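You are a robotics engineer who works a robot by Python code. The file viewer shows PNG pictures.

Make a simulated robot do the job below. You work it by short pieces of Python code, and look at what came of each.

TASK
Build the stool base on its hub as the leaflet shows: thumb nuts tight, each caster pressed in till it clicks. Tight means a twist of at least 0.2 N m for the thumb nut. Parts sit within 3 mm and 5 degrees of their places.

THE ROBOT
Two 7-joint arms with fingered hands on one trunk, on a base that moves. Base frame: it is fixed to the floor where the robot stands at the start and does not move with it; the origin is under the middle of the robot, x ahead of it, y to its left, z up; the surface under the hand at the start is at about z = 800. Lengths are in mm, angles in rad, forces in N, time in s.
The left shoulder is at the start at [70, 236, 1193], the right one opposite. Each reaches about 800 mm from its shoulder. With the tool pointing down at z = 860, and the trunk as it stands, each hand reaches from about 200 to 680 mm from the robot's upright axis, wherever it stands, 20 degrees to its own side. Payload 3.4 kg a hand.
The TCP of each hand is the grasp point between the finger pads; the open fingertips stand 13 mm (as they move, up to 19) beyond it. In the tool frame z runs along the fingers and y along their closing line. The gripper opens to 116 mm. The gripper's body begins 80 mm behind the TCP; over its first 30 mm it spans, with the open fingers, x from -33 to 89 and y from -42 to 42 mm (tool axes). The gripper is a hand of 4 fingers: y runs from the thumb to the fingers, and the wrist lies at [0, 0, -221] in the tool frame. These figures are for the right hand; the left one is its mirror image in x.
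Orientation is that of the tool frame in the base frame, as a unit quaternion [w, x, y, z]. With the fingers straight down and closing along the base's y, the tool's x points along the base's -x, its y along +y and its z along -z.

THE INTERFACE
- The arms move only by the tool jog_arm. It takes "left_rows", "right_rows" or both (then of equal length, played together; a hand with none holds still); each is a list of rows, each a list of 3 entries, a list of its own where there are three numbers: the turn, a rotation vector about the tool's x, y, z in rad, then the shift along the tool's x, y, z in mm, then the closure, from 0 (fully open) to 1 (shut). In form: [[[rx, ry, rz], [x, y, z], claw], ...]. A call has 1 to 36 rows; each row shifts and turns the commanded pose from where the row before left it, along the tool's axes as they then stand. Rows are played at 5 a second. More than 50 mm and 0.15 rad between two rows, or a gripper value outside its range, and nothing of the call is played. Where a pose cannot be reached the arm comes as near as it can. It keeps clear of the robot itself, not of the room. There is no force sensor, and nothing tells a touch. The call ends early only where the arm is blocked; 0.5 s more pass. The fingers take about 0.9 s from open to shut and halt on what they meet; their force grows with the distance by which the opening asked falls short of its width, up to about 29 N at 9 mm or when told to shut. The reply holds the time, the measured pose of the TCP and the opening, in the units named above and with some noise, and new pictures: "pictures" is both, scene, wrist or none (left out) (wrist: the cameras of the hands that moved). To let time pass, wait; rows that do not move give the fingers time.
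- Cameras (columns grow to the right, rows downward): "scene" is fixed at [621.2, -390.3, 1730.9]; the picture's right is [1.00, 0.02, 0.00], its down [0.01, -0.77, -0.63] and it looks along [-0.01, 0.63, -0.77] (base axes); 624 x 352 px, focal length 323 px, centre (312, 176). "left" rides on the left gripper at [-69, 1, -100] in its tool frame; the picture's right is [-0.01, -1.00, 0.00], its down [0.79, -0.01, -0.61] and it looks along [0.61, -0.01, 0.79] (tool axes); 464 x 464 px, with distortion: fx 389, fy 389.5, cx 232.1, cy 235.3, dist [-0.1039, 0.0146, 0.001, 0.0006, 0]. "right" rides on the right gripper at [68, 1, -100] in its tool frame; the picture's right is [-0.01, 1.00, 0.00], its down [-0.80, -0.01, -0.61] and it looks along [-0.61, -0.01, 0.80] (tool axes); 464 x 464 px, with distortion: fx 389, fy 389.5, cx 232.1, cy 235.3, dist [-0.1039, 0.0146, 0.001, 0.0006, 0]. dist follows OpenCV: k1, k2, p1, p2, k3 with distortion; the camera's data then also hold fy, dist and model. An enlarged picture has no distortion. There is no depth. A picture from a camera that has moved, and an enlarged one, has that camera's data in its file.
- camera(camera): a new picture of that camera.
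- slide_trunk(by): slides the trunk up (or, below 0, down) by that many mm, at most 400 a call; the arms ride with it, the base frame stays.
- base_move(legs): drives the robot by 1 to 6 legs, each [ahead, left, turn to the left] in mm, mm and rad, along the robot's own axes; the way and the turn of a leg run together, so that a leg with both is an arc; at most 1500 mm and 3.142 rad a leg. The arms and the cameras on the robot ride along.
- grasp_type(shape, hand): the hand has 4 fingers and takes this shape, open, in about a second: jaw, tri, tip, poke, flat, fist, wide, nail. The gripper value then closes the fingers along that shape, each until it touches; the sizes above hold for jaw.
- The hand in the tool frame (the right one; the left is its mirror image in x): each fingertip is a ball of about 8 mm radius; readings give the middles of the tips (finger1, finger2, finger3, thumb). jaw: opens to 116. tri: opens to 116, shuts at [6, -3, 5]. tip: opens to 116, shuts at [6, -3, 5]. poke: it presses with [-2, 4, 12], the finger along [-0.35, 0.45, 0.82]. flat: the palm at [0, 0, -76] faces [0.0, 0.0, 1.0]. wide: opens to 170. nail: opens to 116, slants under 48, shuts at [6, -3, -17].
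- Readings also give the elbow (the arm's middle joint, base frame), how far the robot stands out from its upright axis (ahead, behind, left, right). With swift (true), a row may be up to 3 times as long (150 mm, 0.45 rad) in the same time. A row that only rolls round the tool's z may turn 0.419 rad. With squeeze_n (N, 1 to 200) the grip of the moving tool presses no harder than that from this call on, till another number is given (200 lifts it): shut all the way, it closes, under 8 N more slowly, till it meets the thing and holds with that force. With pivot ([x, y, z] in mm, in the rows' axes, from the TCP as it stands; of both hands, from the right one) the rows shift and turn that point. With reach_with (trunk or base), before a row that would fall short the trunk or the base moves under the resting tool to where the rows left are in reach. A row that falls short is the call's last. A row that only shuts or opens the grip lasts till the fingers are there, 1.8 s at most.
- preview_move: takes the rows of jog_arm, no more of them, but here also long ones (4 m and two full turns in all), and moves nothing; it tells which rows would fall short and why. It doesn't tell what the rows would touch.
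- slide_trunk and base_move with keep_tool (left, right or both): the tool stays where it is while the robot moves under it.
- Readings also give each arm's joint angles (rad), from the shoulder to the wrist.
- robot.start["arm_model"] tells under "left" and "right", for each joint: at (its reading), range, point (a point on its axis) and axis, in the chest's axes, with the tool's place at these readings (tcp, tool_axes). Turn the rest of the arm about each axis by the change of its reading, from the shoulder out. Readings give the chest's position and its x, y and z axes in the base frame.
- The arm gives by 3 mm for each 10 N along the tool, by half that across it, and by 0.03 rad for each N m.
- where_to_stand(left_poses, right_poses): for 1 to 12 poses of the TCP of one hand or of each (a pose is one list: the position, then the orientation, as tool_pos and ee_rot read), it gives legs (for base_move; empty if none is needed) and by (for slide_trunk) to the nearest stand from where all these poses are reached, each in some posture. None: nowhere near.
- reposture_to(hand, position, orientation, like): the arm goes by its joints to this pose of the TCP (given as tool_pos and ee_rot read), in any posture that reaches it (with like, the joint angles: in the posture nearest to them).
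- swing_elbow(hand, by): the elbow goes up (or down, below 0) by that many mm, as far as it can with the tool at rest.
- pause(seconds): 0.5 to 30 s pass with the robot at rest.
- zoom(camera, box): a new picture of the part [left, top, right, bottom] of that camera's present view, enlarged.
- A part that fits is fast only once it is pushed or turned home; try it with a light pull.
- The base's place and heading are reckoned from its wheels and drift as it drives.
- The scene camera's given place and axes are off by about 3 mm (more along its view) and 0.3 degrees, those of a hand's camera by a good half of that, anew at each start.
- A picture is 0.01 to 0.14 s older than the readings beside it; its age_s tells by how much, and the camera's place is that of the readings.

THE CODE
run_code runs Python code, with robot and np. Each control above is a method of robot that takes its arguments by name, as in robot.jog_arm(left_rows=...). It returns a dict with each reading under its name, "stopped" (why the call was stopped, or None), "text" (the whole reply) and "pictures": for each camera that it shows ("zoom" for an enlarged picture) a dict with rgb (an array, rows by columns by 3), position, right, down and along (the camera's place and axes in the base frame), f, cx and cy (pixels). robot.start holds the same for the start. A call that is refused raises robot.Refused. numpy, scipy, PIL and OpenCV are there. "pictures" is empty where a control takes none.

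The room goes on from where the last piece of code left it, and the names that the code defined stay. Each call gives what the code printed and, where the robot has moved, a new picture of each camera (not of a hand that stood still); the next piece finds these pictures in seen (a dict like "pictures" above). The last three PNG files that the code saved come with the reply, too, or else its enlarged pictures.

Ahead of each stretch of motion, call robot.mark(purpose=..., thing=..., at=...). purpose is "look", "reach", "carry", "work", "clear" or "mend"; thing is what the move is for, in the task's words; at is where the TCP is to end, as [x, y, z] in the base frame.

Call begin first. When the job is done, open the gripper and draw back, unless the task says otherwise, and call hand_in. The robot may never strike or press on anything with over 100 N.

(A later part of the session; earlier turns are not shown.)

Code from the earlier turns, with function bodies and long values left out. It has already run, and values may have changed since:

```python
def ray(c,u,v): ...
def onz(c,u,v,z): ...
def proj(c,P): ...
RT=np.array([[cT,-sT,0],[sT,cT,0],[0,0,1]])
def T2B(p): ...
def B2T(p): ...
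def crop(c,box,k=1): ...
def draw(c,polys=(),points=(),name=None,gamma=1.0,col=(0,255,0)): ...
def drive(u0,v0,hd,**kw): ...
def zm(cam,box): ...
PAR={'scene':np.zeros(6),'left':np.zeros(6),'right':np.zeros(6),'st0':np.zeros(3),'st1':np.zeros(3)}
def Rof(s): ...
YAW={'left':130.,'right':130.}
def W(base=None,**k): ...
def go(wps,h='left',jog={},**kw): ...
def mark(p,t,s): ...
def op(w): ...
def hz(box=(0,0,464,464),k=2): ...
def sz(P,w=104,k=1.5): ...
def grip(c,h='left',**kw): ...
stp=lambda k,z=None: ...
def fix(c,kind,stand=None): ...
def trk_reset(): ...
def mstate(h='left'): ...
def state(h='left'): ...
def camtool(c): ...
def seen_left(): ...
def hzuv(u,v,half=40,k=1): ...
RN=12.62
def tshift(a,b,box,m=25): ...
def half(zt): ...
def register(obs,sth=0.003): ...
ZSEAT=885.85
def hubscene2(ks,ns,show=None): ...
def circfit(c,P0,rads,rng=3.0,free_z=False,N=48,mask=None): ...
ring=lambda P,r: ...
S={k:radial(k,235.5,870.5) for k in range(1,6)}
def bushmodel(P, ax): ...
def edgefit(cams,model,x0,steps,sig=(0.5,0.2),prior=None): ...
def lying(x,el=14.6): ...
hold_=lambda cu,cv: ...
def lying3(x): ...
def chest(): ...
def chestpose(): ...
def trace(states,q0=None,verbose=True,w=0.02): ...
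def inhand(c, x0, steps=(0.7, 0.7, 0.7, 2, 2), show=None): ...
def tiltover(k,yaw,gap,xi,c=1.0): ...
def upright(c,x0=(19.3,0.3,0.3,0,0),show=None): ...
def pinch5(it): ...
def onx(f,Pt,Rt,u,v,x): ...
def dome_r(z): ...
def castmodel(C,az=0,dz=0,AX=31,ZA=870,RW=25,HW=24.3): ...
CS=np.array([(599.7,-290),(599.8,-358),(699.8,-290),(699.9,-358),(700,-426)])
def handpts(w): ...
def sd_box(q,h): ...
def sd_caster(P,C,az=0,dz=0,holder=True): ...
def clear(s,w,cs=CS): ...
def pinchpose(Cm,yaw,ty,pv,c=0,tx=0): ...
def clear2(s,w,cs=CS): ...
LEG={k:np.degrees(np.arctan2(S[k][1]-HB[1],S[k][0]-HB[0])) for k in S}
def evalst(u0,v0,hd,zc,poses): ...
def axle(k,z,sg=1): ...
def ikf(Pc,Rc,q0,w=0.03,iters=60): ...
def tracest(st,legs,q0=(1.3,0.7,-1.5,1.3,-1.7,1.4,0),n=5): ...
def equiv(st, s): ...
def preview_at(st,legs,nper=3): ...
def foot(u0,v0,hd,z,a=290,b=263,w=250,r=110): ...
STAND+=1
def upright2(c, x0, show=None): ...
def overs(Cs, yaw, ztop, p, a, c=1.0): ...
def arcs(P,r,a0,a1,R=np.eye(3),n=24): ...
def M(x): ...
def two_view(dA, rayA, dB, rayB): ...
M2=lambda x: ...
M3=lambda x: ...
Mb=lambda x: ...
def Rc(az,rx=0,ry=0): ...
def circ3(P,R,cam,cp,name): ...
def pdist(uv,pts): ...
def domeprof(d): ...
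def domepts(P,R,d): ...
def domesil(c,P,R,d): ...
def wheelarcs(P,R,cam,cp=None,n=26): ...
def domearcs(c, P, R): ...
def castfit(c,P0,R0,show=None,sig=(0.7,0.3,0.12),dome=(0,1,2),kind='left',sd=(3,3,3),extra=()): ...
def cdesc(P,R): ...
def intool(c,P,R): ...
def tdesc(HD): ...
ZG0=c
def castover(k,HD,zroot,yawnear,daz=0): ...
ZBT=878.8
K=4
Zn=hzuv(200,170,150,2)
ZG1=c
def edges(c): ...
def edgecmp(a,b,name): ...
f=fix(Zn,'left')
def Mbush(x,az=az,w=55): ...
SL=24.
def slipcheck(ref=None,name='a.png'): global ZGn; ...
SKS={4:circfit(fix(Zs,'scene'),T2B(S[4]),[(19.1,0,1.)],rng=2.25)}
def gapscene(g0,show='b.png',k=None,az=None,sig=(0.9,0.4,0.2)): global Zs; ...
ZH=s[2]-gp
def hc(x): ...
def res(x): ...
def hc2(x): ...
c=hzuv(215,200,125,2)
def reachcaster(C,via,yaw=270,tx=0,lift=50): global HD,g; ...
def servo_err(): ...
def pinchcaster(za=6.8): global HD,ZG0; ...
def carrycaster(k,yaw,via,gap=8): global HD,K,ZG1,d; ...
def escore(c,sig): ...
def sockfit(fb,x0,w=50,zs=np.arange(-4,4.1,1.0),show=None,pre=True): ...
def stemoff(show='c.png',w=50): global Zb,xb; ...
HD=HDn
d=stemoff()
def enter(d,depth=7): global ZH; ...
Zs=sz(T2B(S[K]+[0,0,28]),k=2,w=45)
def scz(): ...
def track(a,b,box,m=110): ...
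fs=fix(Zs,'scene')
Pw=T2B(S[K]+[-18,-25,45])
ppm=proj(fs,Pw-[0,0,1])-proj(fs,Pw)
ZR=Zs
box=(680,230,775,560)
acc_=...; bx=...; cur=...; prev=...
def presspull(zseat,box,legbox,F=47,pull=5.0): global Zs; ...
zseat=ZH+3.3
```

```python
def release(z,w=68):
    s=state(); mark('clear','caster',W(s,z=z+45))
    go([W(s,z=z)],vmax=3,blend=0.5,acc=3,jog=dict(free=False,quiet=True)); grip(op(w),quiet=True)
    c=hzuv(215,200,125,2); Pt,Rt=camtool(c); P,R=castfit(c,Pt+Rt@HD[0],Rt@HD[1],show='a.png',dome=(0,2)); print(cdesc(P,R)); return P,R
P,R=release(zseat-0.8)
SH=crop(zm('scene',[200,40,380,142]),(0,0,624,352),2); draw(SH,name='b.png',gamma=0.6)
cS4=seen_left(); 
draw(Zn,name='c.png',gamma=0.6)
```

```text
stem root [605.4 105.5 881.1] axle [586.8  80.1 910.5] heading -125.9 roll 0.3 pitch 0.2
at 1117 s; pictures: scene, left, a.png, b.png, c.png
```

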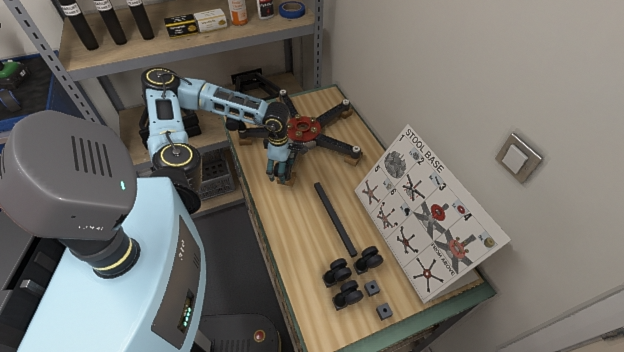

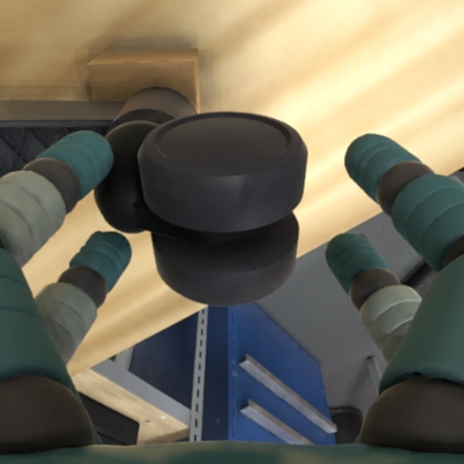

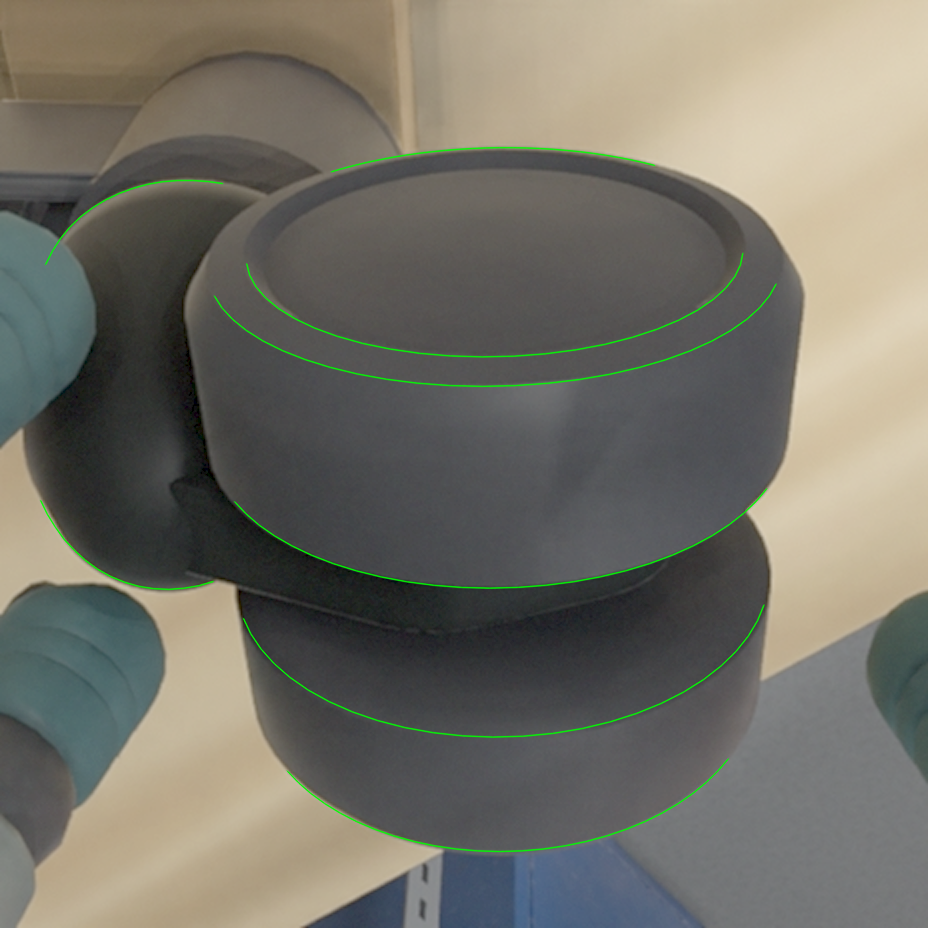

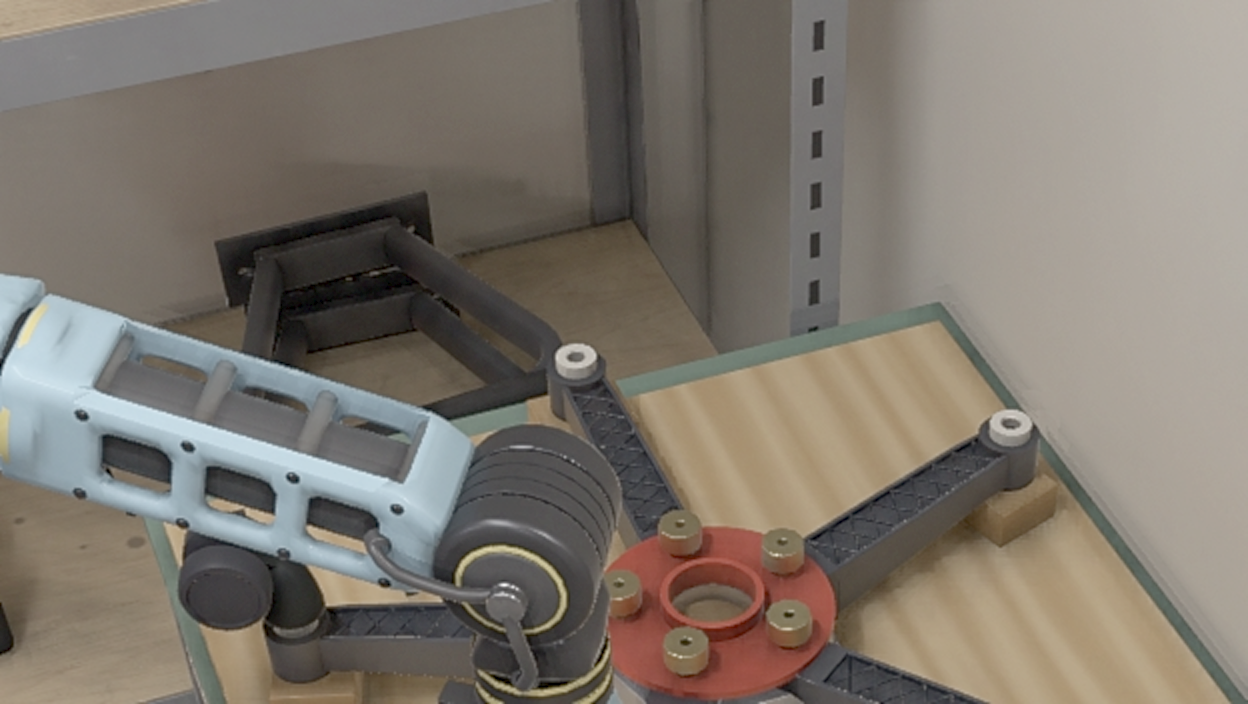

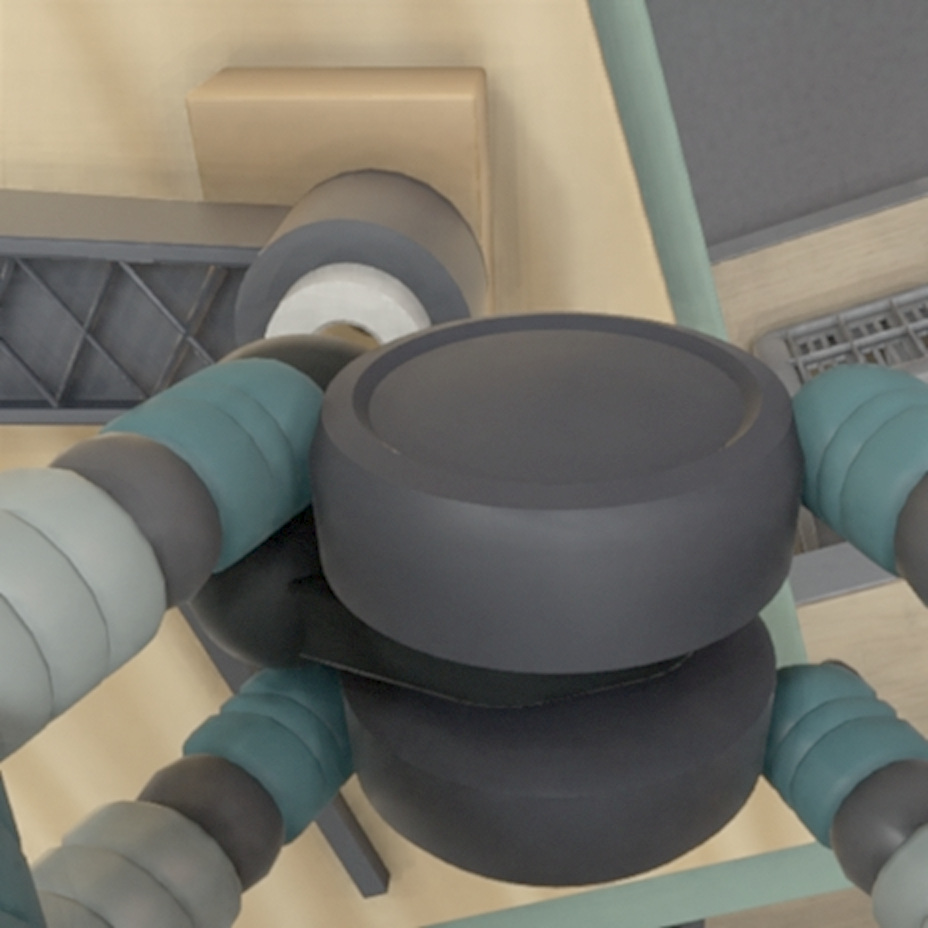

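```python
fs=fix(SH,'scene')
def onv(f,u,v,vv):
    o,d=ray(f,u,v); o=B2T(o); d=B2T(d); return o+d*(vv-o[1])/d[1]
for nm,uv in dict(beamlow1=(0,112),beamlow2=(500,10),beamtop=(0,42),upright=(818,150),frame=(555,335),frame2=(430,405)).items(): print(nm,onv(fs,*uv,630).round(),onv(fs,*uv,700).round())
# the frame on the shelf, seen also from the hand at the near left socket
fS4=fix(ZG0,'left')
print('table corner',B2T(onz(fs,942,303,800)).round(),'wood corner',B2T(onz(fs,942,320,815.3)).round())
def facepose(A,az,lean,c=0):
    s=np.array([0,0,0,az,0,lean,c],float); s[:3]=np.array(A)-B2T(Rof(s)@np.array([0,0.2,4.3])); return s
def ax3(k,z): a=np.radians(LEG[k]); return [S[k][0]+31.4*np.cos(a),S[k][1]+31.4*np.sin(a),z]
A1r=(170.5,-269.5,-20,1194)
for lean in (15,20,25):
    print('lean',lean); gC=facepose([731.2,-290,868.8],360,lean)
    tracest(A1r,[('cC',gC),('up',W(gC,dz=100))])
    s1=facepose(ax3(1,910),378.3,lean); H=handpts(62); Pq=s1[:3]+H[:,:3]@(RT.T@Rof(s1)).T; print('  max u',(Pq[:,0]+H[:,3]).max().round(1))
    for M_ in ((168,78,-60,1194),(168,100,-60,1194)):
        tracest(M_,[('S1up',W(s1,dz=45)),('S1',W(s1,dz=-15))],q0=(1.3,1.3,-1.5,1.3,-1.7,1.4,0))
for M_ in ((168,78,-60,1194),(168,100,-60,1194)):
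    print(M_); tracest(M_,[('cA',[631,-290,875,270,0,0,0]),('S2',W(axle(2,945),yaw=216)),('cB',[631,-358,875,270,0,0,0]),('via',[720,50,970,300,0,0,0]),('S5',W(axle(5,950),yaw=360)),('S5low',W(axle(5,903),yaw=360))])
```

```text
beamlow1 [ 447.  630. 1057.] [ 449.  700. 1019.]
beamlow2 [ 741.  630. 1058.] [ 759.  700. 1020.]
beamtop [ 457.  630. 1097.] [ 460.  700. 1061.]
upright [947. 630. 920.] [977. 700. 874.]
frame [756. 630. 826.] [775. 700. 774.]
frame2 [665. 630. 794.] [679. 700. 741.]
table corner [1030.  598.  800.] wood corner [1012.  561.  815.]
lean 15
  cC      yaw  360 margin 0.52 err 0 [ 1.4   0.69 -1.69  1.66 -1.98  1.31  2.97] [ 578.   -8. 1154.]
  up      yaw  360 margin 0.59 err 0 [ 1.68  0.71 -1.73  1.72 -1.76  1.42  2.95] [ 579.   -1. 1214.]
  max u 1033.9
  S1up    yaw  378 margin 0.00 err 1135 [ -1.15   2.57   0.78   0.03  -1.27   2.01 -17.56] [ 633.    6. 1274.]
  S1      yaw  378 margin 0.00 err 1318 [ -1.15   2.57   0.94   0.03   0.18   2.01 -29.03] [ 630.    4. 1278.]
  S1up    yaw  378 margin 0.00 err 195 [-0.41  1.39  0.89  0.5  -2.12  1.39  1.74] [ 644.  290. 1163.]
  S1      yaw  378 margin 0.30 err 0 [-0.02  1.49 -0.39  0.33 -1.25  1.11  1.69] [ 653.  272. 1163.]
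lean 20
  cC      yaw  360 margin 0.45 err 0 [ 1.4   0.7  -1.71  1.73 -2.1   1.3   3.06] [ 577.   -4. 1153.]
  up      yaw  360 margin 0.59 err 0 [ 1.67  0.73 -1.73  1.8  -1.87  1.41  3.03] [ 577.    4. 1212.]
  max u 1033.1
  S1up    yaw  378 margin 0.00 err 553 [-0.56  1.26  1.19  0.68 -2.27  1.37  1.75] [ 626.  290. 1140.]
  S1      yaw  378 margin 0.55 err 0 [-0.52  1.25  0.92  0.59 -2.1   1.2   1.75] [ 627.  285. 1129.]
  S1up    yaw  378 margin 0.00 err 144 [-0.57  1.23  1.16  0.79 -2.26  1.4  -4.45] [ 622.  315. 1133.]
  S1      yaw  378 margin 0.59 err 0 [-0.53  1.21  0.94  0.71 -2.15  1.23 -4.44] [ 621.  311. 1121.]
lean 25
  cC      yaw  360 margin 0.37 err 0 [ 1.41  0.71 -1.75  1.79 -2.21  1.3   3.15] [ 576.   -2. 1153.]
  up      yaw  360 margin 0.59 err 0 [ 1.66  0.74 -1.74  1.87 -1.98  1.41  3.1 ] [ 577.    7. 1210.]
  max u 1032.5
  S1up    yaw  378 margin 0.00 err 1733 [-1.09 -0.4  -1.32  0.03 -0.89  0.89 -9.67] [ 185.  252. 1075.]
  S1      yaw  378 margin 0.68 err 0 [  0.33   1.79  -1.43   0.82  -0.62   0.63 -17.11] [ 637.  279. 1227.]
  S1up    yaw  378 margin 0.01 err 313 [-0.62  1.12  1.22  0.97 -2.33  1.37 -4.39] [ 605.  328. 1112.]
  S1      yaw  378 margin 0.54 err 0 [-0.59  1.09  1.05  0.9  -2.27  1.2  -4.37] [ 601.  326. 1100.]
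(168, 78, -60, 1194)
  cA      yaw  270 margin 0.63 err 0 [ 1.42  0.65 -1.66  1.31 -1.64  1.37  1.71] [ 645.    8. 1158.]
  S2      yaw  216 margin 0.55 err 0 [ 0.57  1.62 -0.72  1.27 -1.49  1.45 -0.23] [ 652.  255. 1202.]
  cB      yaw  270 margin 0.51 err 0 [ 1.42  0.33 -1.64  0.81 -1.59  1.39  1.53] [ 591.  -61. 1152.]
  via     yaw  300 margin 0.37 err 0 [ 0.71  2.05 -0.95  2.14 -1.35  1.24  1.75] [ 596.  312. 1285.]
  S5      yaw  360 margin 0.06 err 0 [-0.67  1.7  -2.18  0.91  1.31  1.4   0.25] [ 639.  279. 1214.]
  S5low   yaw  360 margin 0.40 err 0 [-0.63  1.64 -2.1   0.87  1.25  1.29  0.28] [ 635.  287. 1199.]
(168, 100, -60, 1194)
  cA      yaw  270 margin 0.63 err 0 [ 1.43  0.56 -1.66  1.18 -1.62  1.37  1.67] [ 632.    9. 1157.]
  S2      yaw  216 margin 0.51 err 0 [ 0.84  1.54 -0.91  1.25 -1.57  1.5  -0.19] [ 658.  265. 1188.]
  cB      yaw  270 margin 0.48 err 0 [ 1.41  0.16 -1.63  0.51 -1.57  1.39  1.4 ] [ 553.  -68. 1150.]
  via     yaw  300 margin 0.40 err 0 [ 0.65  1.97 -0.86  2.12 -1.37  1.27  1.81] [ 611.  322. 1275.]
  S5      yaw  360 margin 0.03 err 0 [-0.46  1.85 -2.15  1.06  1.08  1.27  0.26] [ 642.  285. 1250.]
  S5low   yaw  360 margin 0.43 err 0 [-0.47  1.77 -2.07  1.03  1.07  1.18  0.27] [ 641.  294. 1228.]
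at 1117 s; pictures: none, as the robot has not moved
```

```python
s=state(); go([W(s,dz=30),W(s,z=972)],vmax=25,blend=5,acc=9)
gC=facepose([731.2,-290,868.8],180,-30,op(66)); print(gC, clear2(gC,66,CS[:3]), [clear2(W(gC,dz=h),66,CS[:3])[0] for h in (10,20,40)]); mark('reach','caster',gC)
print(preview_at((167,80,-60,1194),[('a',[712,78,972,104,0,0,0]),('b',W(gC,dz=60)),('c',gC),('d',W(gC,dz=100)),('e',[790,60,985,190,0,-30,0]),('f',facepose(ax3(1,950),198.3,-30)),('g',facepose(ax3(1,895),198.3,-30)),('f',facepose(ax3(1,970),198.3,-30)),('h',[720,0,970,240,0,0,0]),('cA',[631,-290,875,270,0,0,0]),('i',[720,0,975,300,0,0,0]),('S5',W(axle(5,950),yaw=360)),('S5low',W(axle(5,903),yaw=360)),('S5',W(axle(5,970),yaw=360)),('i',[720,0,975,300,0,0,0]),('cB',[631,-358,875,270,0,0,0]),('S2',W(axle(2,945),yaw=216)),('S2',W(axle(2,903),yaw=216))])[1])
r=drive(165,80,-60); STAND+=1; PAR['st%d'%STAND]=PAR['st%d'%(STAND-1)].copy(); YAW['left']-=40; trk_reset()
print(state(),B2T(chestpose()[0]))
c=hz(k=2); f=fix(c,'left'); Zreg=c
draw(f,polys=[ring(stp(k,ZSEAT),RN) for k in range(1,6)]+[ring(T2B(np.r_[S[k][:2],ZBT]),12.5) for k in (1,5)],name='a.png',gamma=0.6)
```

```text
t 1118.9 rows 4 cmd [585.98  79.96 972.04 142.96   0.43   0.02] meas-cmd [-1.07  0.15  0.16 -0.13 -0.09 -0.06] grip 67.5 
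   q [ 1.38  2.06 -1.44  2.23 -1.52  1.49 -1.71] elbowT [ 306.  202. 1217.] chest 1193.6
[ 729.05 -290.2   872.52  180.      0.    -30.      0.43] (8.5, 2, [-19.0, 41.0, 5.0], 34.2) [8.5, 8.5, 12.2]
Traceback (most recent call last):
  File "code265", line 3, in <module>
    print(preview_at((167,80,-60,1194),[('a',[712,78,972,104,0,0,0]),('b',W(gC,dz=60)),('c',gC),('d',W(gC,dz=100)),('e',[790,60,985,190,0,-30,0]),('f',facepose(ax3(1,950),198.3,-30)),('g',facepose(ax3(1,895),198.3,-30)),('f',facepose(ax3(1,970),198.3,-30)),('h',[720,0,970,240,0,0,0]),('cA',[631,-290,875,270,0,0,0]),('i',[720,0,975,300,0,0,0]),('S5',W(axle(5,950),yaw=360)),('S5low',W(axle(5,903),yaw=360)),('S5',W(axle(5,970),yaw=360)),('i',[720,0,975,300,0,0,0]),('cB',[631,-358,875,270,0,0,0]),('S2',W(axle(2,945),yaw=216)),('S2',W(axle(2,903),yaw=216))])[1])
          ~~~~~~~~~~^^^^^^^^^^^^^^^^^^^^^^^^^^^^^^^^^^^^^^^^^^^^^^^^^^^^^^^^^^^^^^^^^^^^^^^^^^^^^^^^^^^^^^^^^^^^^^^^^^^^^^^^^^^^^^^^^^^^^^^^^^^^^^^^^^^^^^^^^^^^^^^^^^^^^^^^^^^^^^^^^^^^^^^^^^^^^^^^^^^^^^^^^^^^^^^^^^^^^^^^^^^^^^^^^^^^^^^^^^^^^^^^^^^^^^^^^^^^^^^^^^^^^^^^^^^^^^^^^^^^^^^^^^^^^^^^^^^^^^^^^^^^^^^^^^^^^^^^^^^^^^^^^^^^^^^^^^^^^^^^^^^^^^^^^^^^^^^^^^^^^^^^^^^^^^^^^^^^^^^^^^^^^^^^^^^^^^^^^^^^^^^^^^^^^^^^^^^^^^^^^^^^^^^^^^^^^^^^^^^^^^^^^^^^^^^^^^^^^^^^^^^^^^^^^^^^^^^^^^^^^^^^^^^^^^^^^^^^^^^^^^^^^^^^^^^^^^^^^^^^^^^^^^^^^^^^^^^^^^^^^^^^^^^^^^^^^^^^^^^
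  File "code216", line 13, in preview_at
    t=robot.preview_move(left_rows=rows)['text']; return names,t.split('\nleft fingertips')[0]
      ~~~~~~~~~~~~~~~~~~^^^^^^^^^^^^^^^^
Refused: row 16 goes too far
at 1119 s; pictures: scene, left
```

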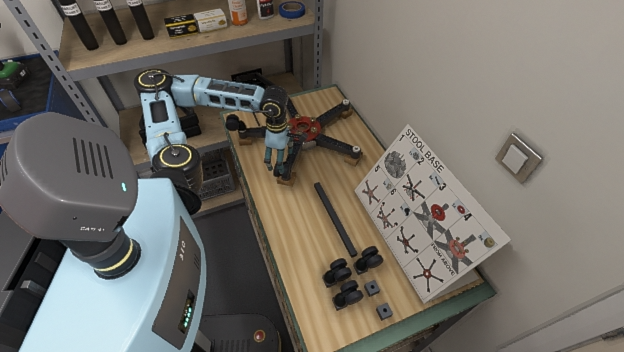

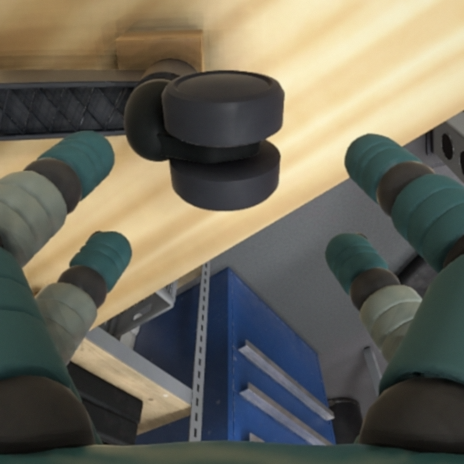

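```python
Mst=(167,80,-60,1194); a0=('a',[712,78,972,104,0,0,0]); ok=True
for legs in ([a0,('b',W(gC,dz=60)),('c',gC),('d',W(gC,dz=100)),('e',[790,60,985,190,0,-30,0]),('f',facepose(ax3(1,950),198.3,-30)),('g',facepose(ax3(1,895),198.3,-30)),('f',facepose(ax3(1,970),198.3,-30)),('h',[720,0,970,240,0,0,0]),('cA',[631,-290,875,270,0,0,0])],
 [a0,('cA',[631,-290,875,270,0,0,0]),('i',[720,0,975,300,0,0,0]),('S5',W(axle(5,950),yaw=360)),('S5low',W(axle(5,903),yaw=360)),('S5',W(axle(5,970),yaw=360)),('i',[720,0,975,300,0,0,0]),('cB',[631,-358,875,270,0,0,0]),('S2',W(axle(2,945),yaw=216)),('S2',W(axle(2,903),yaw=216))]):
    t=preview_at(Mst,legs)[1]; print(t); ok&='every row' in t
assert ok
r=drive(165,80,-60); STAND+=1; PAR['st%d'%STAND]=PAR['st%d'%(STAND-1)].copy(); YAW['left']-=40; trk_reset()
print(state(),B2T(chestpose()[0]))
c=hz(k=2); f=fix(c,'left'); Zreg=c
draw(f,polys=[ring(stp(k,ZSEAT),RN) for k in range(1,6)]+[ring(T2B(np.r_[S[k][:2],ZBT]),12.5) for k in (1,5)],name='a.png',gamma=0.6)
```

```text
every row is in reach
left hand would fall short: row 9, 10 (row 9: joint 1, 2 at its end (1 is at the shoulder); short by 107.0 mm and 0.157 rad; another posture of the arm reaches the last pose; with reach_with the robot looks for a place from which the rows are in reach)
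Traceback (most recent call last):
  File "code266", line 5, in <module>
    assert ok
           ^^
AssertionError
at 1119 s; pictures: scene
```

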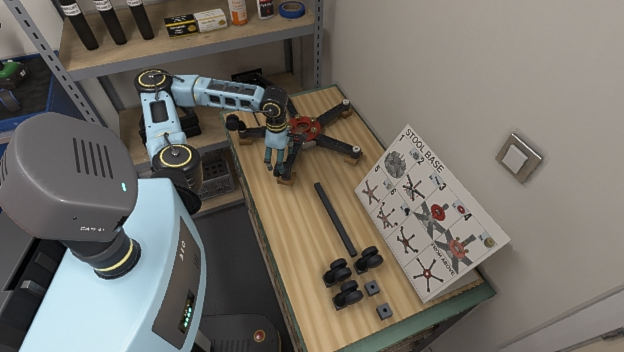

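```python
for Mst in ((167,80,-60,1194),(167,95,-60,1194),(165,65,-55,1194)):
    legs=[a0,('cB',[631,-358,875,270,0,0,0]),('i',[760,-20,975,295,0,0,0]),('j',[820,330,975,330,0,0,0]),('S5',W(axle(5,950),yaw=360)),('S5low',W(axle(5,903),yaw=360)),('S5',W(axle(5,970),yaw=360)),('j',[820,330,975,330,0,0,0]),('i',[760,-20,975,295,0,0,0]),('cB',[631,-358,875,270,0,0,0])]
    print(Mst,preview_at(Mst,legs)[1])
```

```text
(167, 80, -60, 1194) every row is in reach
(167, 95, -60, 1194) every row is in reach
(165, 65, -55, 1194) every row is in reach
at 1119 s; pictures: scene
```

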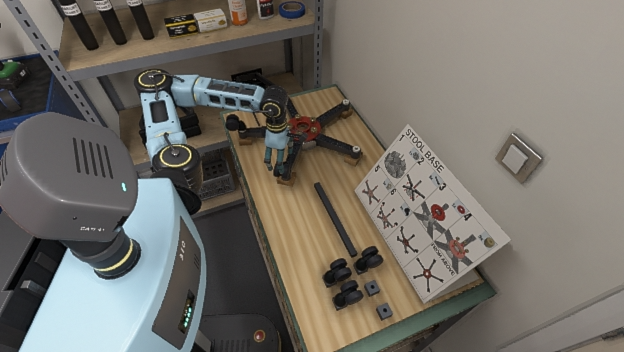

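```python
r=drive(165,82,-60); STAND+=1; PAR['st%d'%STAND]=PAR['st%d'%(STAND-1)].copy(); YAW['left']-=40; trk_reset()
print(state(),B2T(chestpose()[0]))
c=hz(k=2); f=fix(c,'left'); Zreg=c
draw(f,polys=[ring(stp(k,ZSEAT),RN) for k in range(1,6)]+[ring(T2B(np.r_[S[k][:2],ZBT]),12.5) for k in (1,5)],name='a.png',gamma=0.6)
```

```text
base [160.62  81.41   0.  ] -60.3995524630166 None
[706.02  79.44 970.7  102.54   0.36  -0.06   0.41] [ 166.92   78.21 1194.  ]
at 1122 s; pictures: scene, right, left, a.png
```

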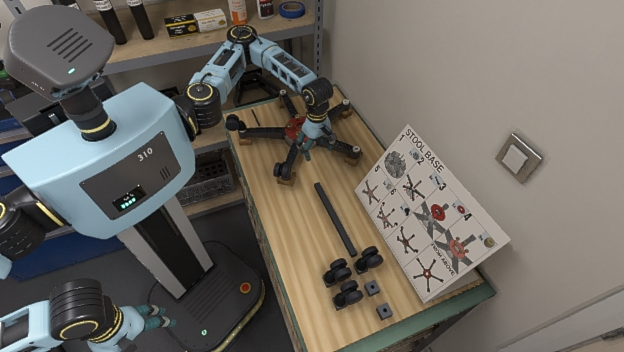

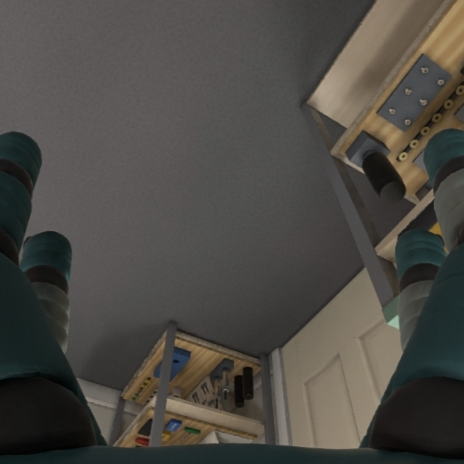

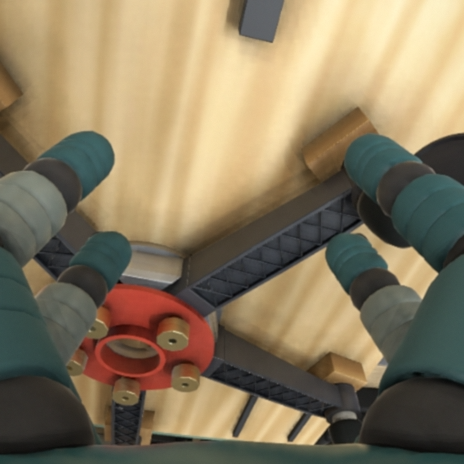

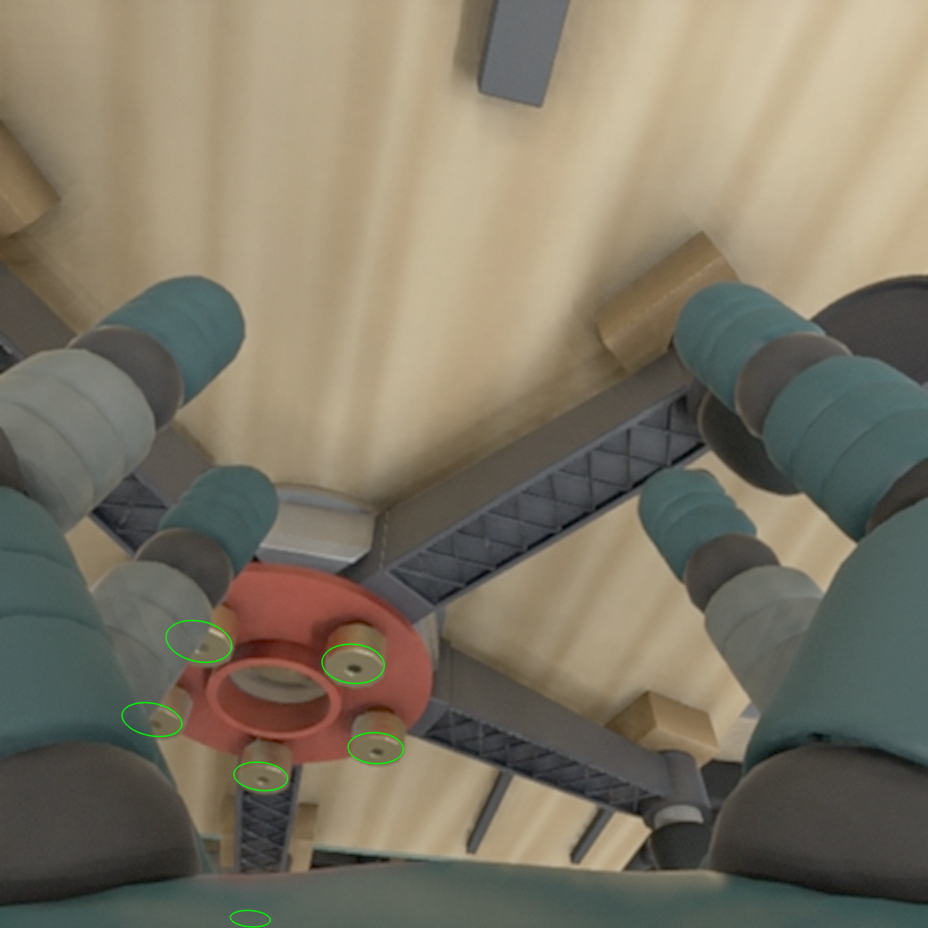

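```python
cz=hzuv(338,410,28,2); draw(cz,name='b.png',gamma=0.55)
cn=hzuv(155,358,60,2); fn=fix(cn,'left'); obs=[]
polys=[]
for k in range(1,6):
    uv=proj(fn,stp(k,ZSEAT)); print(k,uv.round())
draw(fn,polys=[ring(stp(k,ZSEAT),3.) for k in range(1,6)],name='a.png',gamma=0.7)
```

```text
1 [-202.  523.]
2 [-15. 212.]
3 [600. 301.]
4 [690. 637.]
5 [232. 749.]
at 1122 s; pictures: b.png, a.png
```

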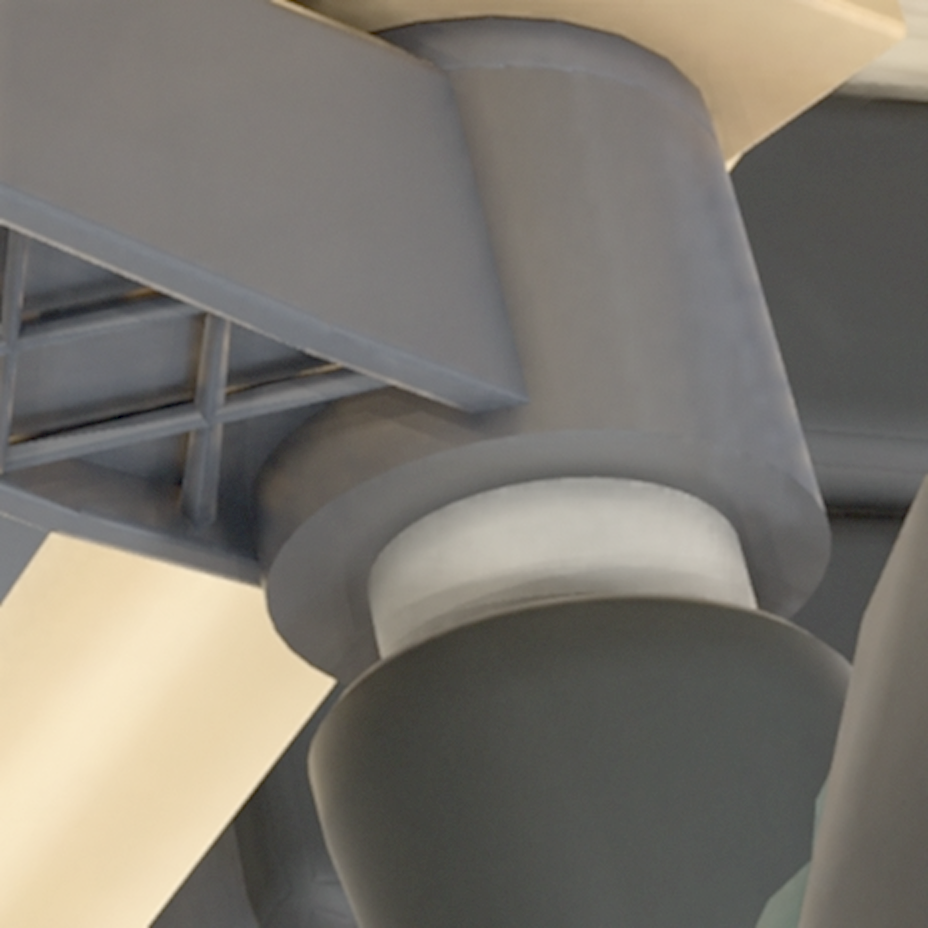

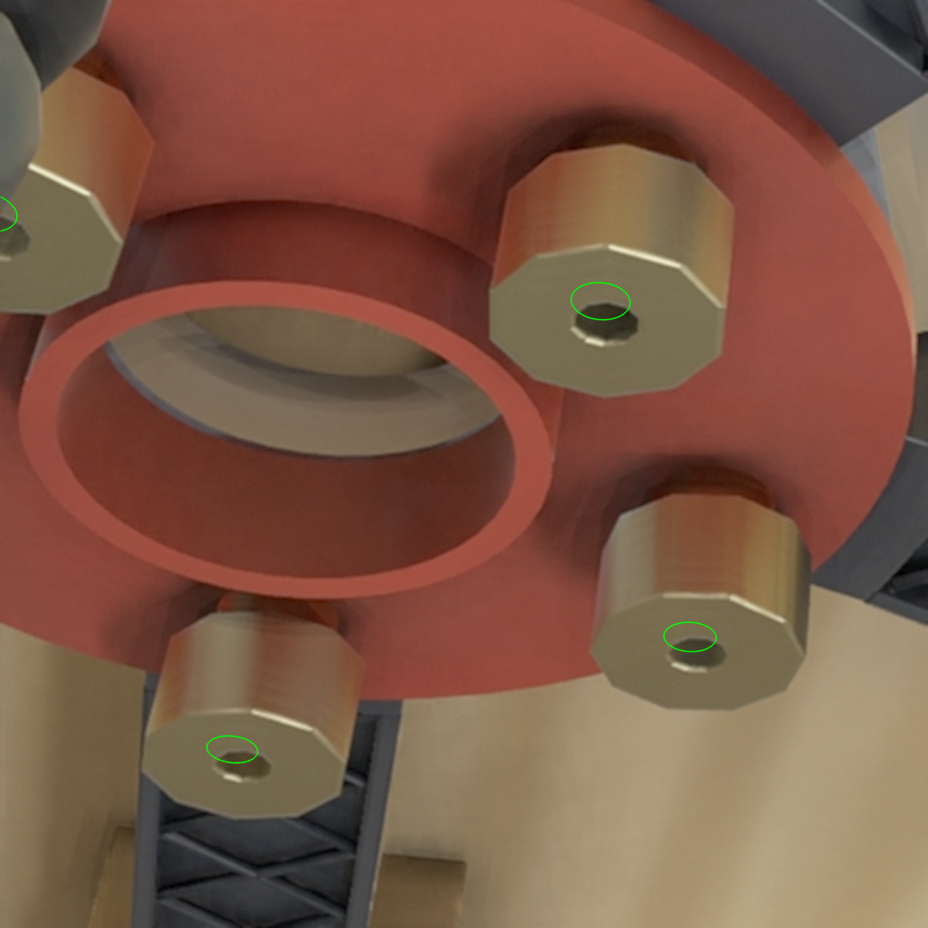

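```python
hubscene2([],[1,4,5]) if False else None
OBS=[(cn,stp(3,ZSEAT),605,323),(cn,stp(4,ZSEAT),696,654),(cn,stp(5,ZSEAT),241,765)]; register(OBS); print(state())
SKS[2]=circfit(fix(sz(T2B(S[2]),k=2,w=45),'scene'),T2B(S[2]),[(19.1,0,1.)],rng=2.25); print(B2T(SKS[2]))
s=state(); g=np.array([CS[0][0]+31.4,CS[0][1],875.5,270,0,0,op(68)])
print(clear2(g,68,CS[[1,2]]))
reachcaster(CS[0],[W(g,u=675,v=-110,z=958,yaw=200)],lift=0)
```

```text
reg [ 1.16 -3.41] -0.027491692098482384 resid [0.19 0.09 0.1 ]
[707.08  76.05 970.7  102.51   0.36  -0.06   0.41]
[881.01 106.2  870.5 ]
(12.4, 1, [-19.0, -44.0, 1.0], 45.2)
t 1127.9 rows 25 cmd [ 631.32 -290.16  891.86  269.91   -0.01    0.1 ] meas-cmd [ 0.66 -0.11  0.84 -0.3   0.01 -0.1 ] grip 67.5 
   q [ 1.32  0.68 -1.44  1.36 -1.76  1.5   1.72] elbowT [ 643.   16. 1140.] chest 1192.8
stem root [ 603.1 -291.5  838.3] axle [ 634.6 -291.   867.7] heading 0.6 roll -0.3 pitch 0.3 in tool: axle [-0.26 -1.64 23.58] turn(roll,pitch,yaw) [-0.2  0.3  1. ]
at 1128 s; pictures: scene, left, a.png
```

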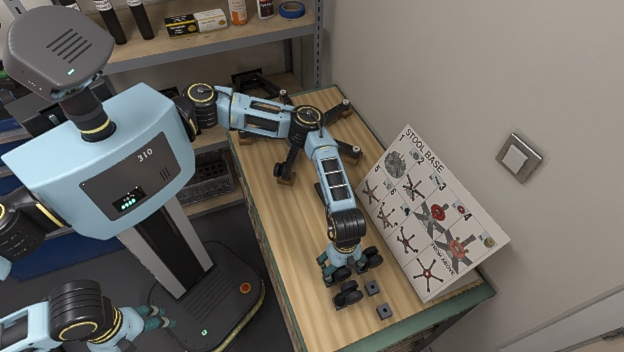

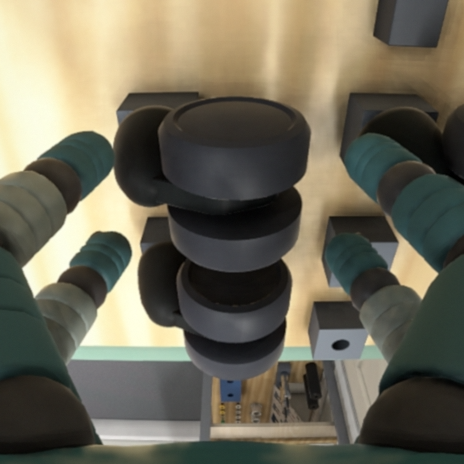

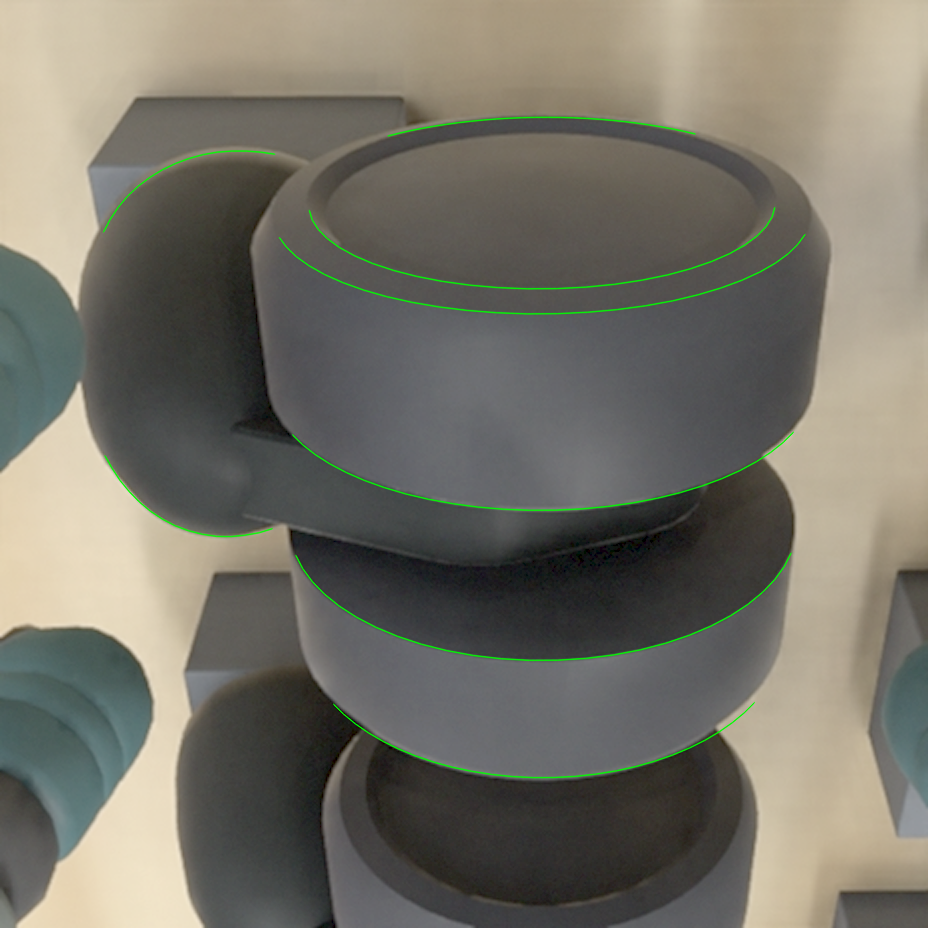

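```python
ZBH=hzuv(165,245,40,2); draw(ZBH,name='c.png',gamma=0.45)
pinchcaster()
```

```text
t 1128.9 rows 3 cmd [ 633.45 -290.49  875.05  269.83   -0.      0.06] meas-cmd [ 0.11 -1.19 -0.55 -0.22  0.   -0.06] grip 67.5 
   q [ 1.29  0.67 -1.45  1.34 -1.77  1.47  1.71] elbowT [ 646.   17. 1134.] chest 1192.8
in tool: axle [0.85 0.82 7.7 ] turn(roll,pitch,yaw) [-0.3  0.7  0.8]
[[-18.7, 31.2, 4.1], [18.7, 30.5, 4.2], [19.1, -30.3, 4.3], [-18.4, -28.8, 4.3]]
in tool: axle [0.48 0.63 6.88] turn(roll,pitch,yaw) [-0.   0.3  0.7]
at 1130 s; pictures: scene, left, c.png, b.png, a.png
```

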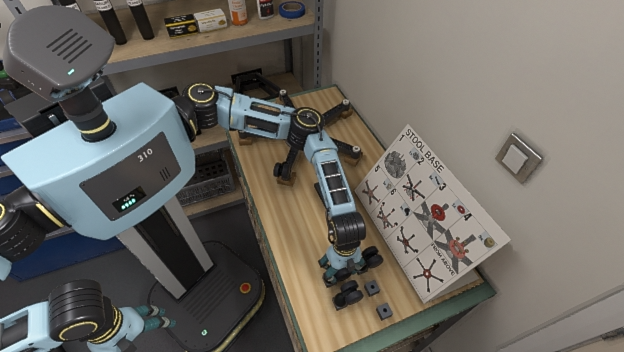

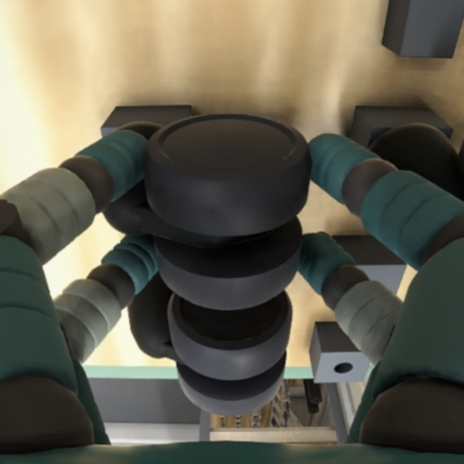

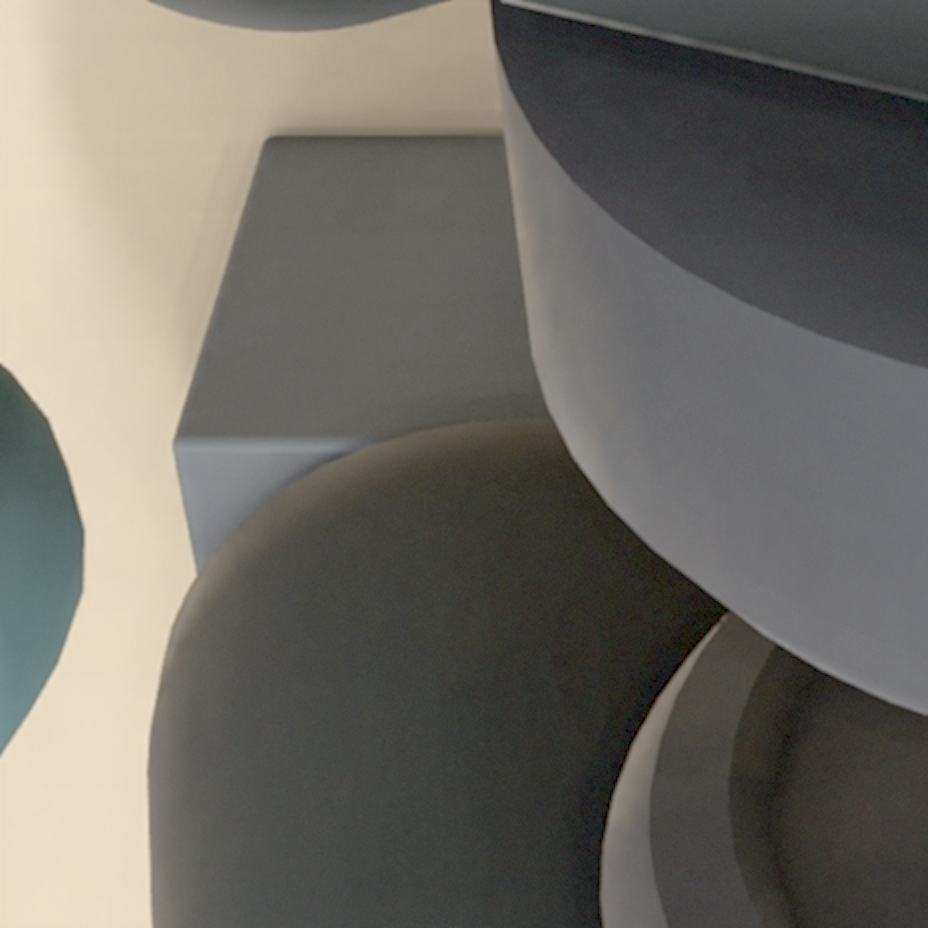

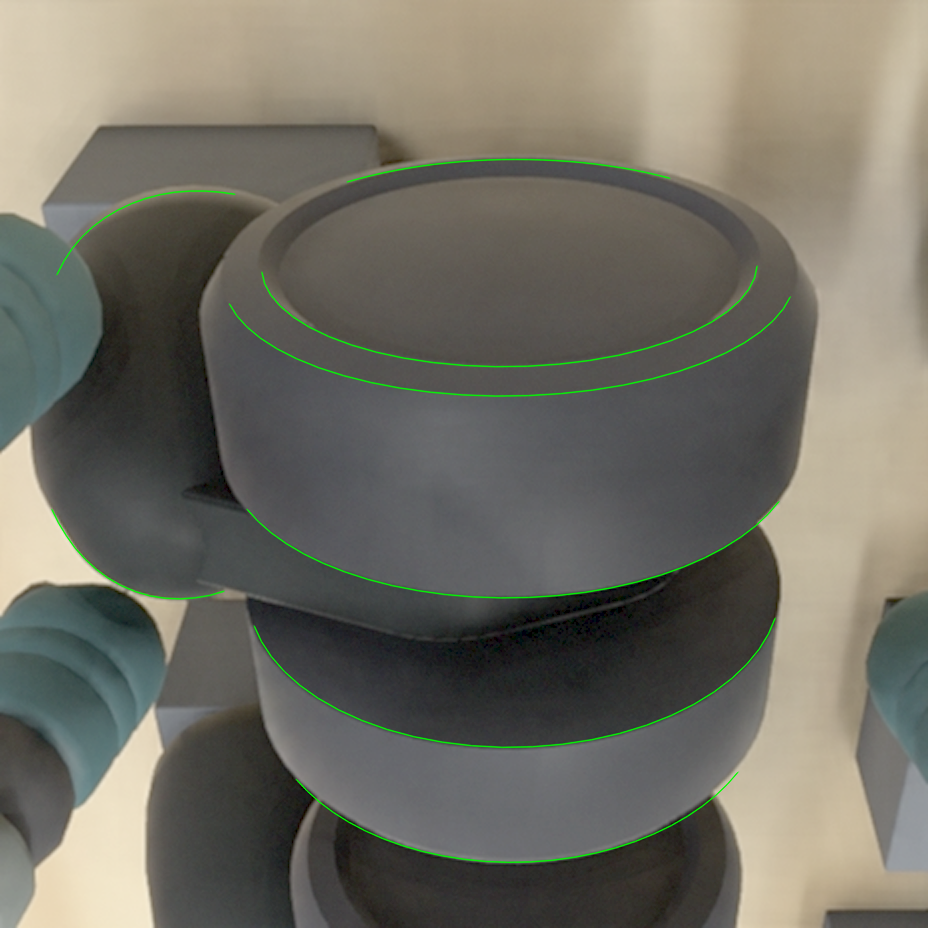

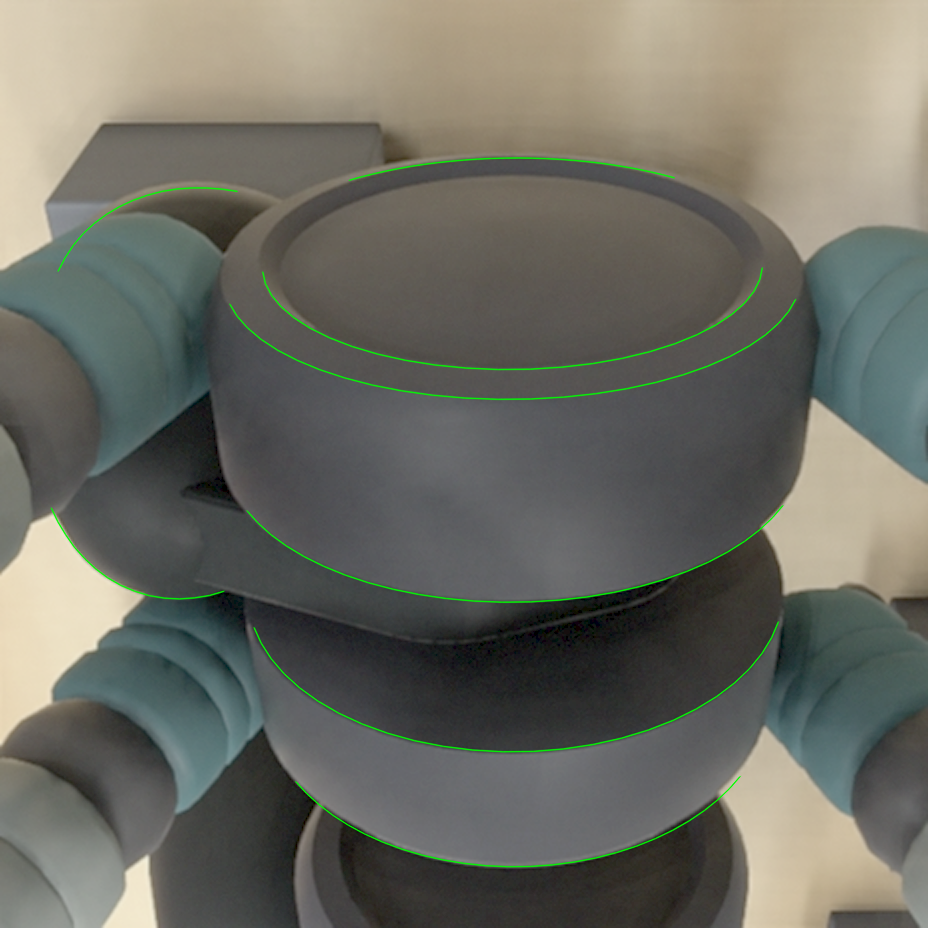

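```python
def carrycaster(k,yaw,via,gap=7):
    global K,HD,ZG1,d
    K=k; s1=castover(k,HD,ZBT+SL+gap,yaw); s=state(); print('over',s1.round(1)); mark('carry','caster',W(s1,dz=-gap-4))
    wps=[W(s,z=972)]+[W(s1,u=v[0],v=v[1],z=v[2],yaw=v[3]) for v in via]
    dv=wps[-1][:2]-s1[:2]; dv=dv/np.linalg.norm(dv)*16
    wps+=[W(s1,dz=14,du=dv[0],dv=dv[1],dyaw=np.sign(s[3]-s1[3])*3),s1]
    go(wps,vmax=40,blend=25,acc=5.5)
    ZG1=hzuv(215,200,125,2); slipcheck(ZG0,name='b.png')
    Pt,Rt=camtool(ZG1); P,R=castfit(ZG1,Pt+Rt@HD[0],Rt@HD[1],show='a.png',dome=(0,2),sig=(0.4,0.2,0.12),sd=(1.5,1,1.5)); HDn=intool(ZG1,P,R); print(tdesc(HD),'\n',tdesc(HDn)); HD=HDn
    d=stemoff()
carrycaster(2,216,[(770,45,968,232)])
```

```text
over [900.2  80.2 946.2 215.3   0.3  -0.    0.7]
t 1135.6 rows 21 cmd [900.2   80.19 945.91 215.36   0.32   0.02] meas-cmd [ 0.15 -0.07 -0.21  0.08  0.04  0.05] grip 44.6 
   q [ 1.26  1.63 -1.36  1.3  -1.52  1.47 -0.24] elbowT [ 650.  264. 1194.] chest 1191.5
slip px: wheel [ 1.6 -1.2  0.8] web [ 1.7 -1.7  0.8] tips [[31.2, 4.1], [30.5, 4.2], [-29.6, 3.7], [-28.8, 4.3]]
in tool: axle [0.48 0.63 6.88] turn(roll,pitch,yaw) [-0.   0.3  0.7] 
 in tool: axle [0.45 0.65 7.34] turn(roll,pitch,yaw) [0.5 0.6 0.4]
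  depth scan [4.53 4.74 4.9  4.98 4.96 4.85 4.64 4.37 4.09]
bushing top [881.59 104.99 878.11] from stem end [-0.5  -1.28 -7.7 ] lean [-0.2 -0.3]
at 1136 s; pictures: scene, left, b.png, a.png, c.png
```

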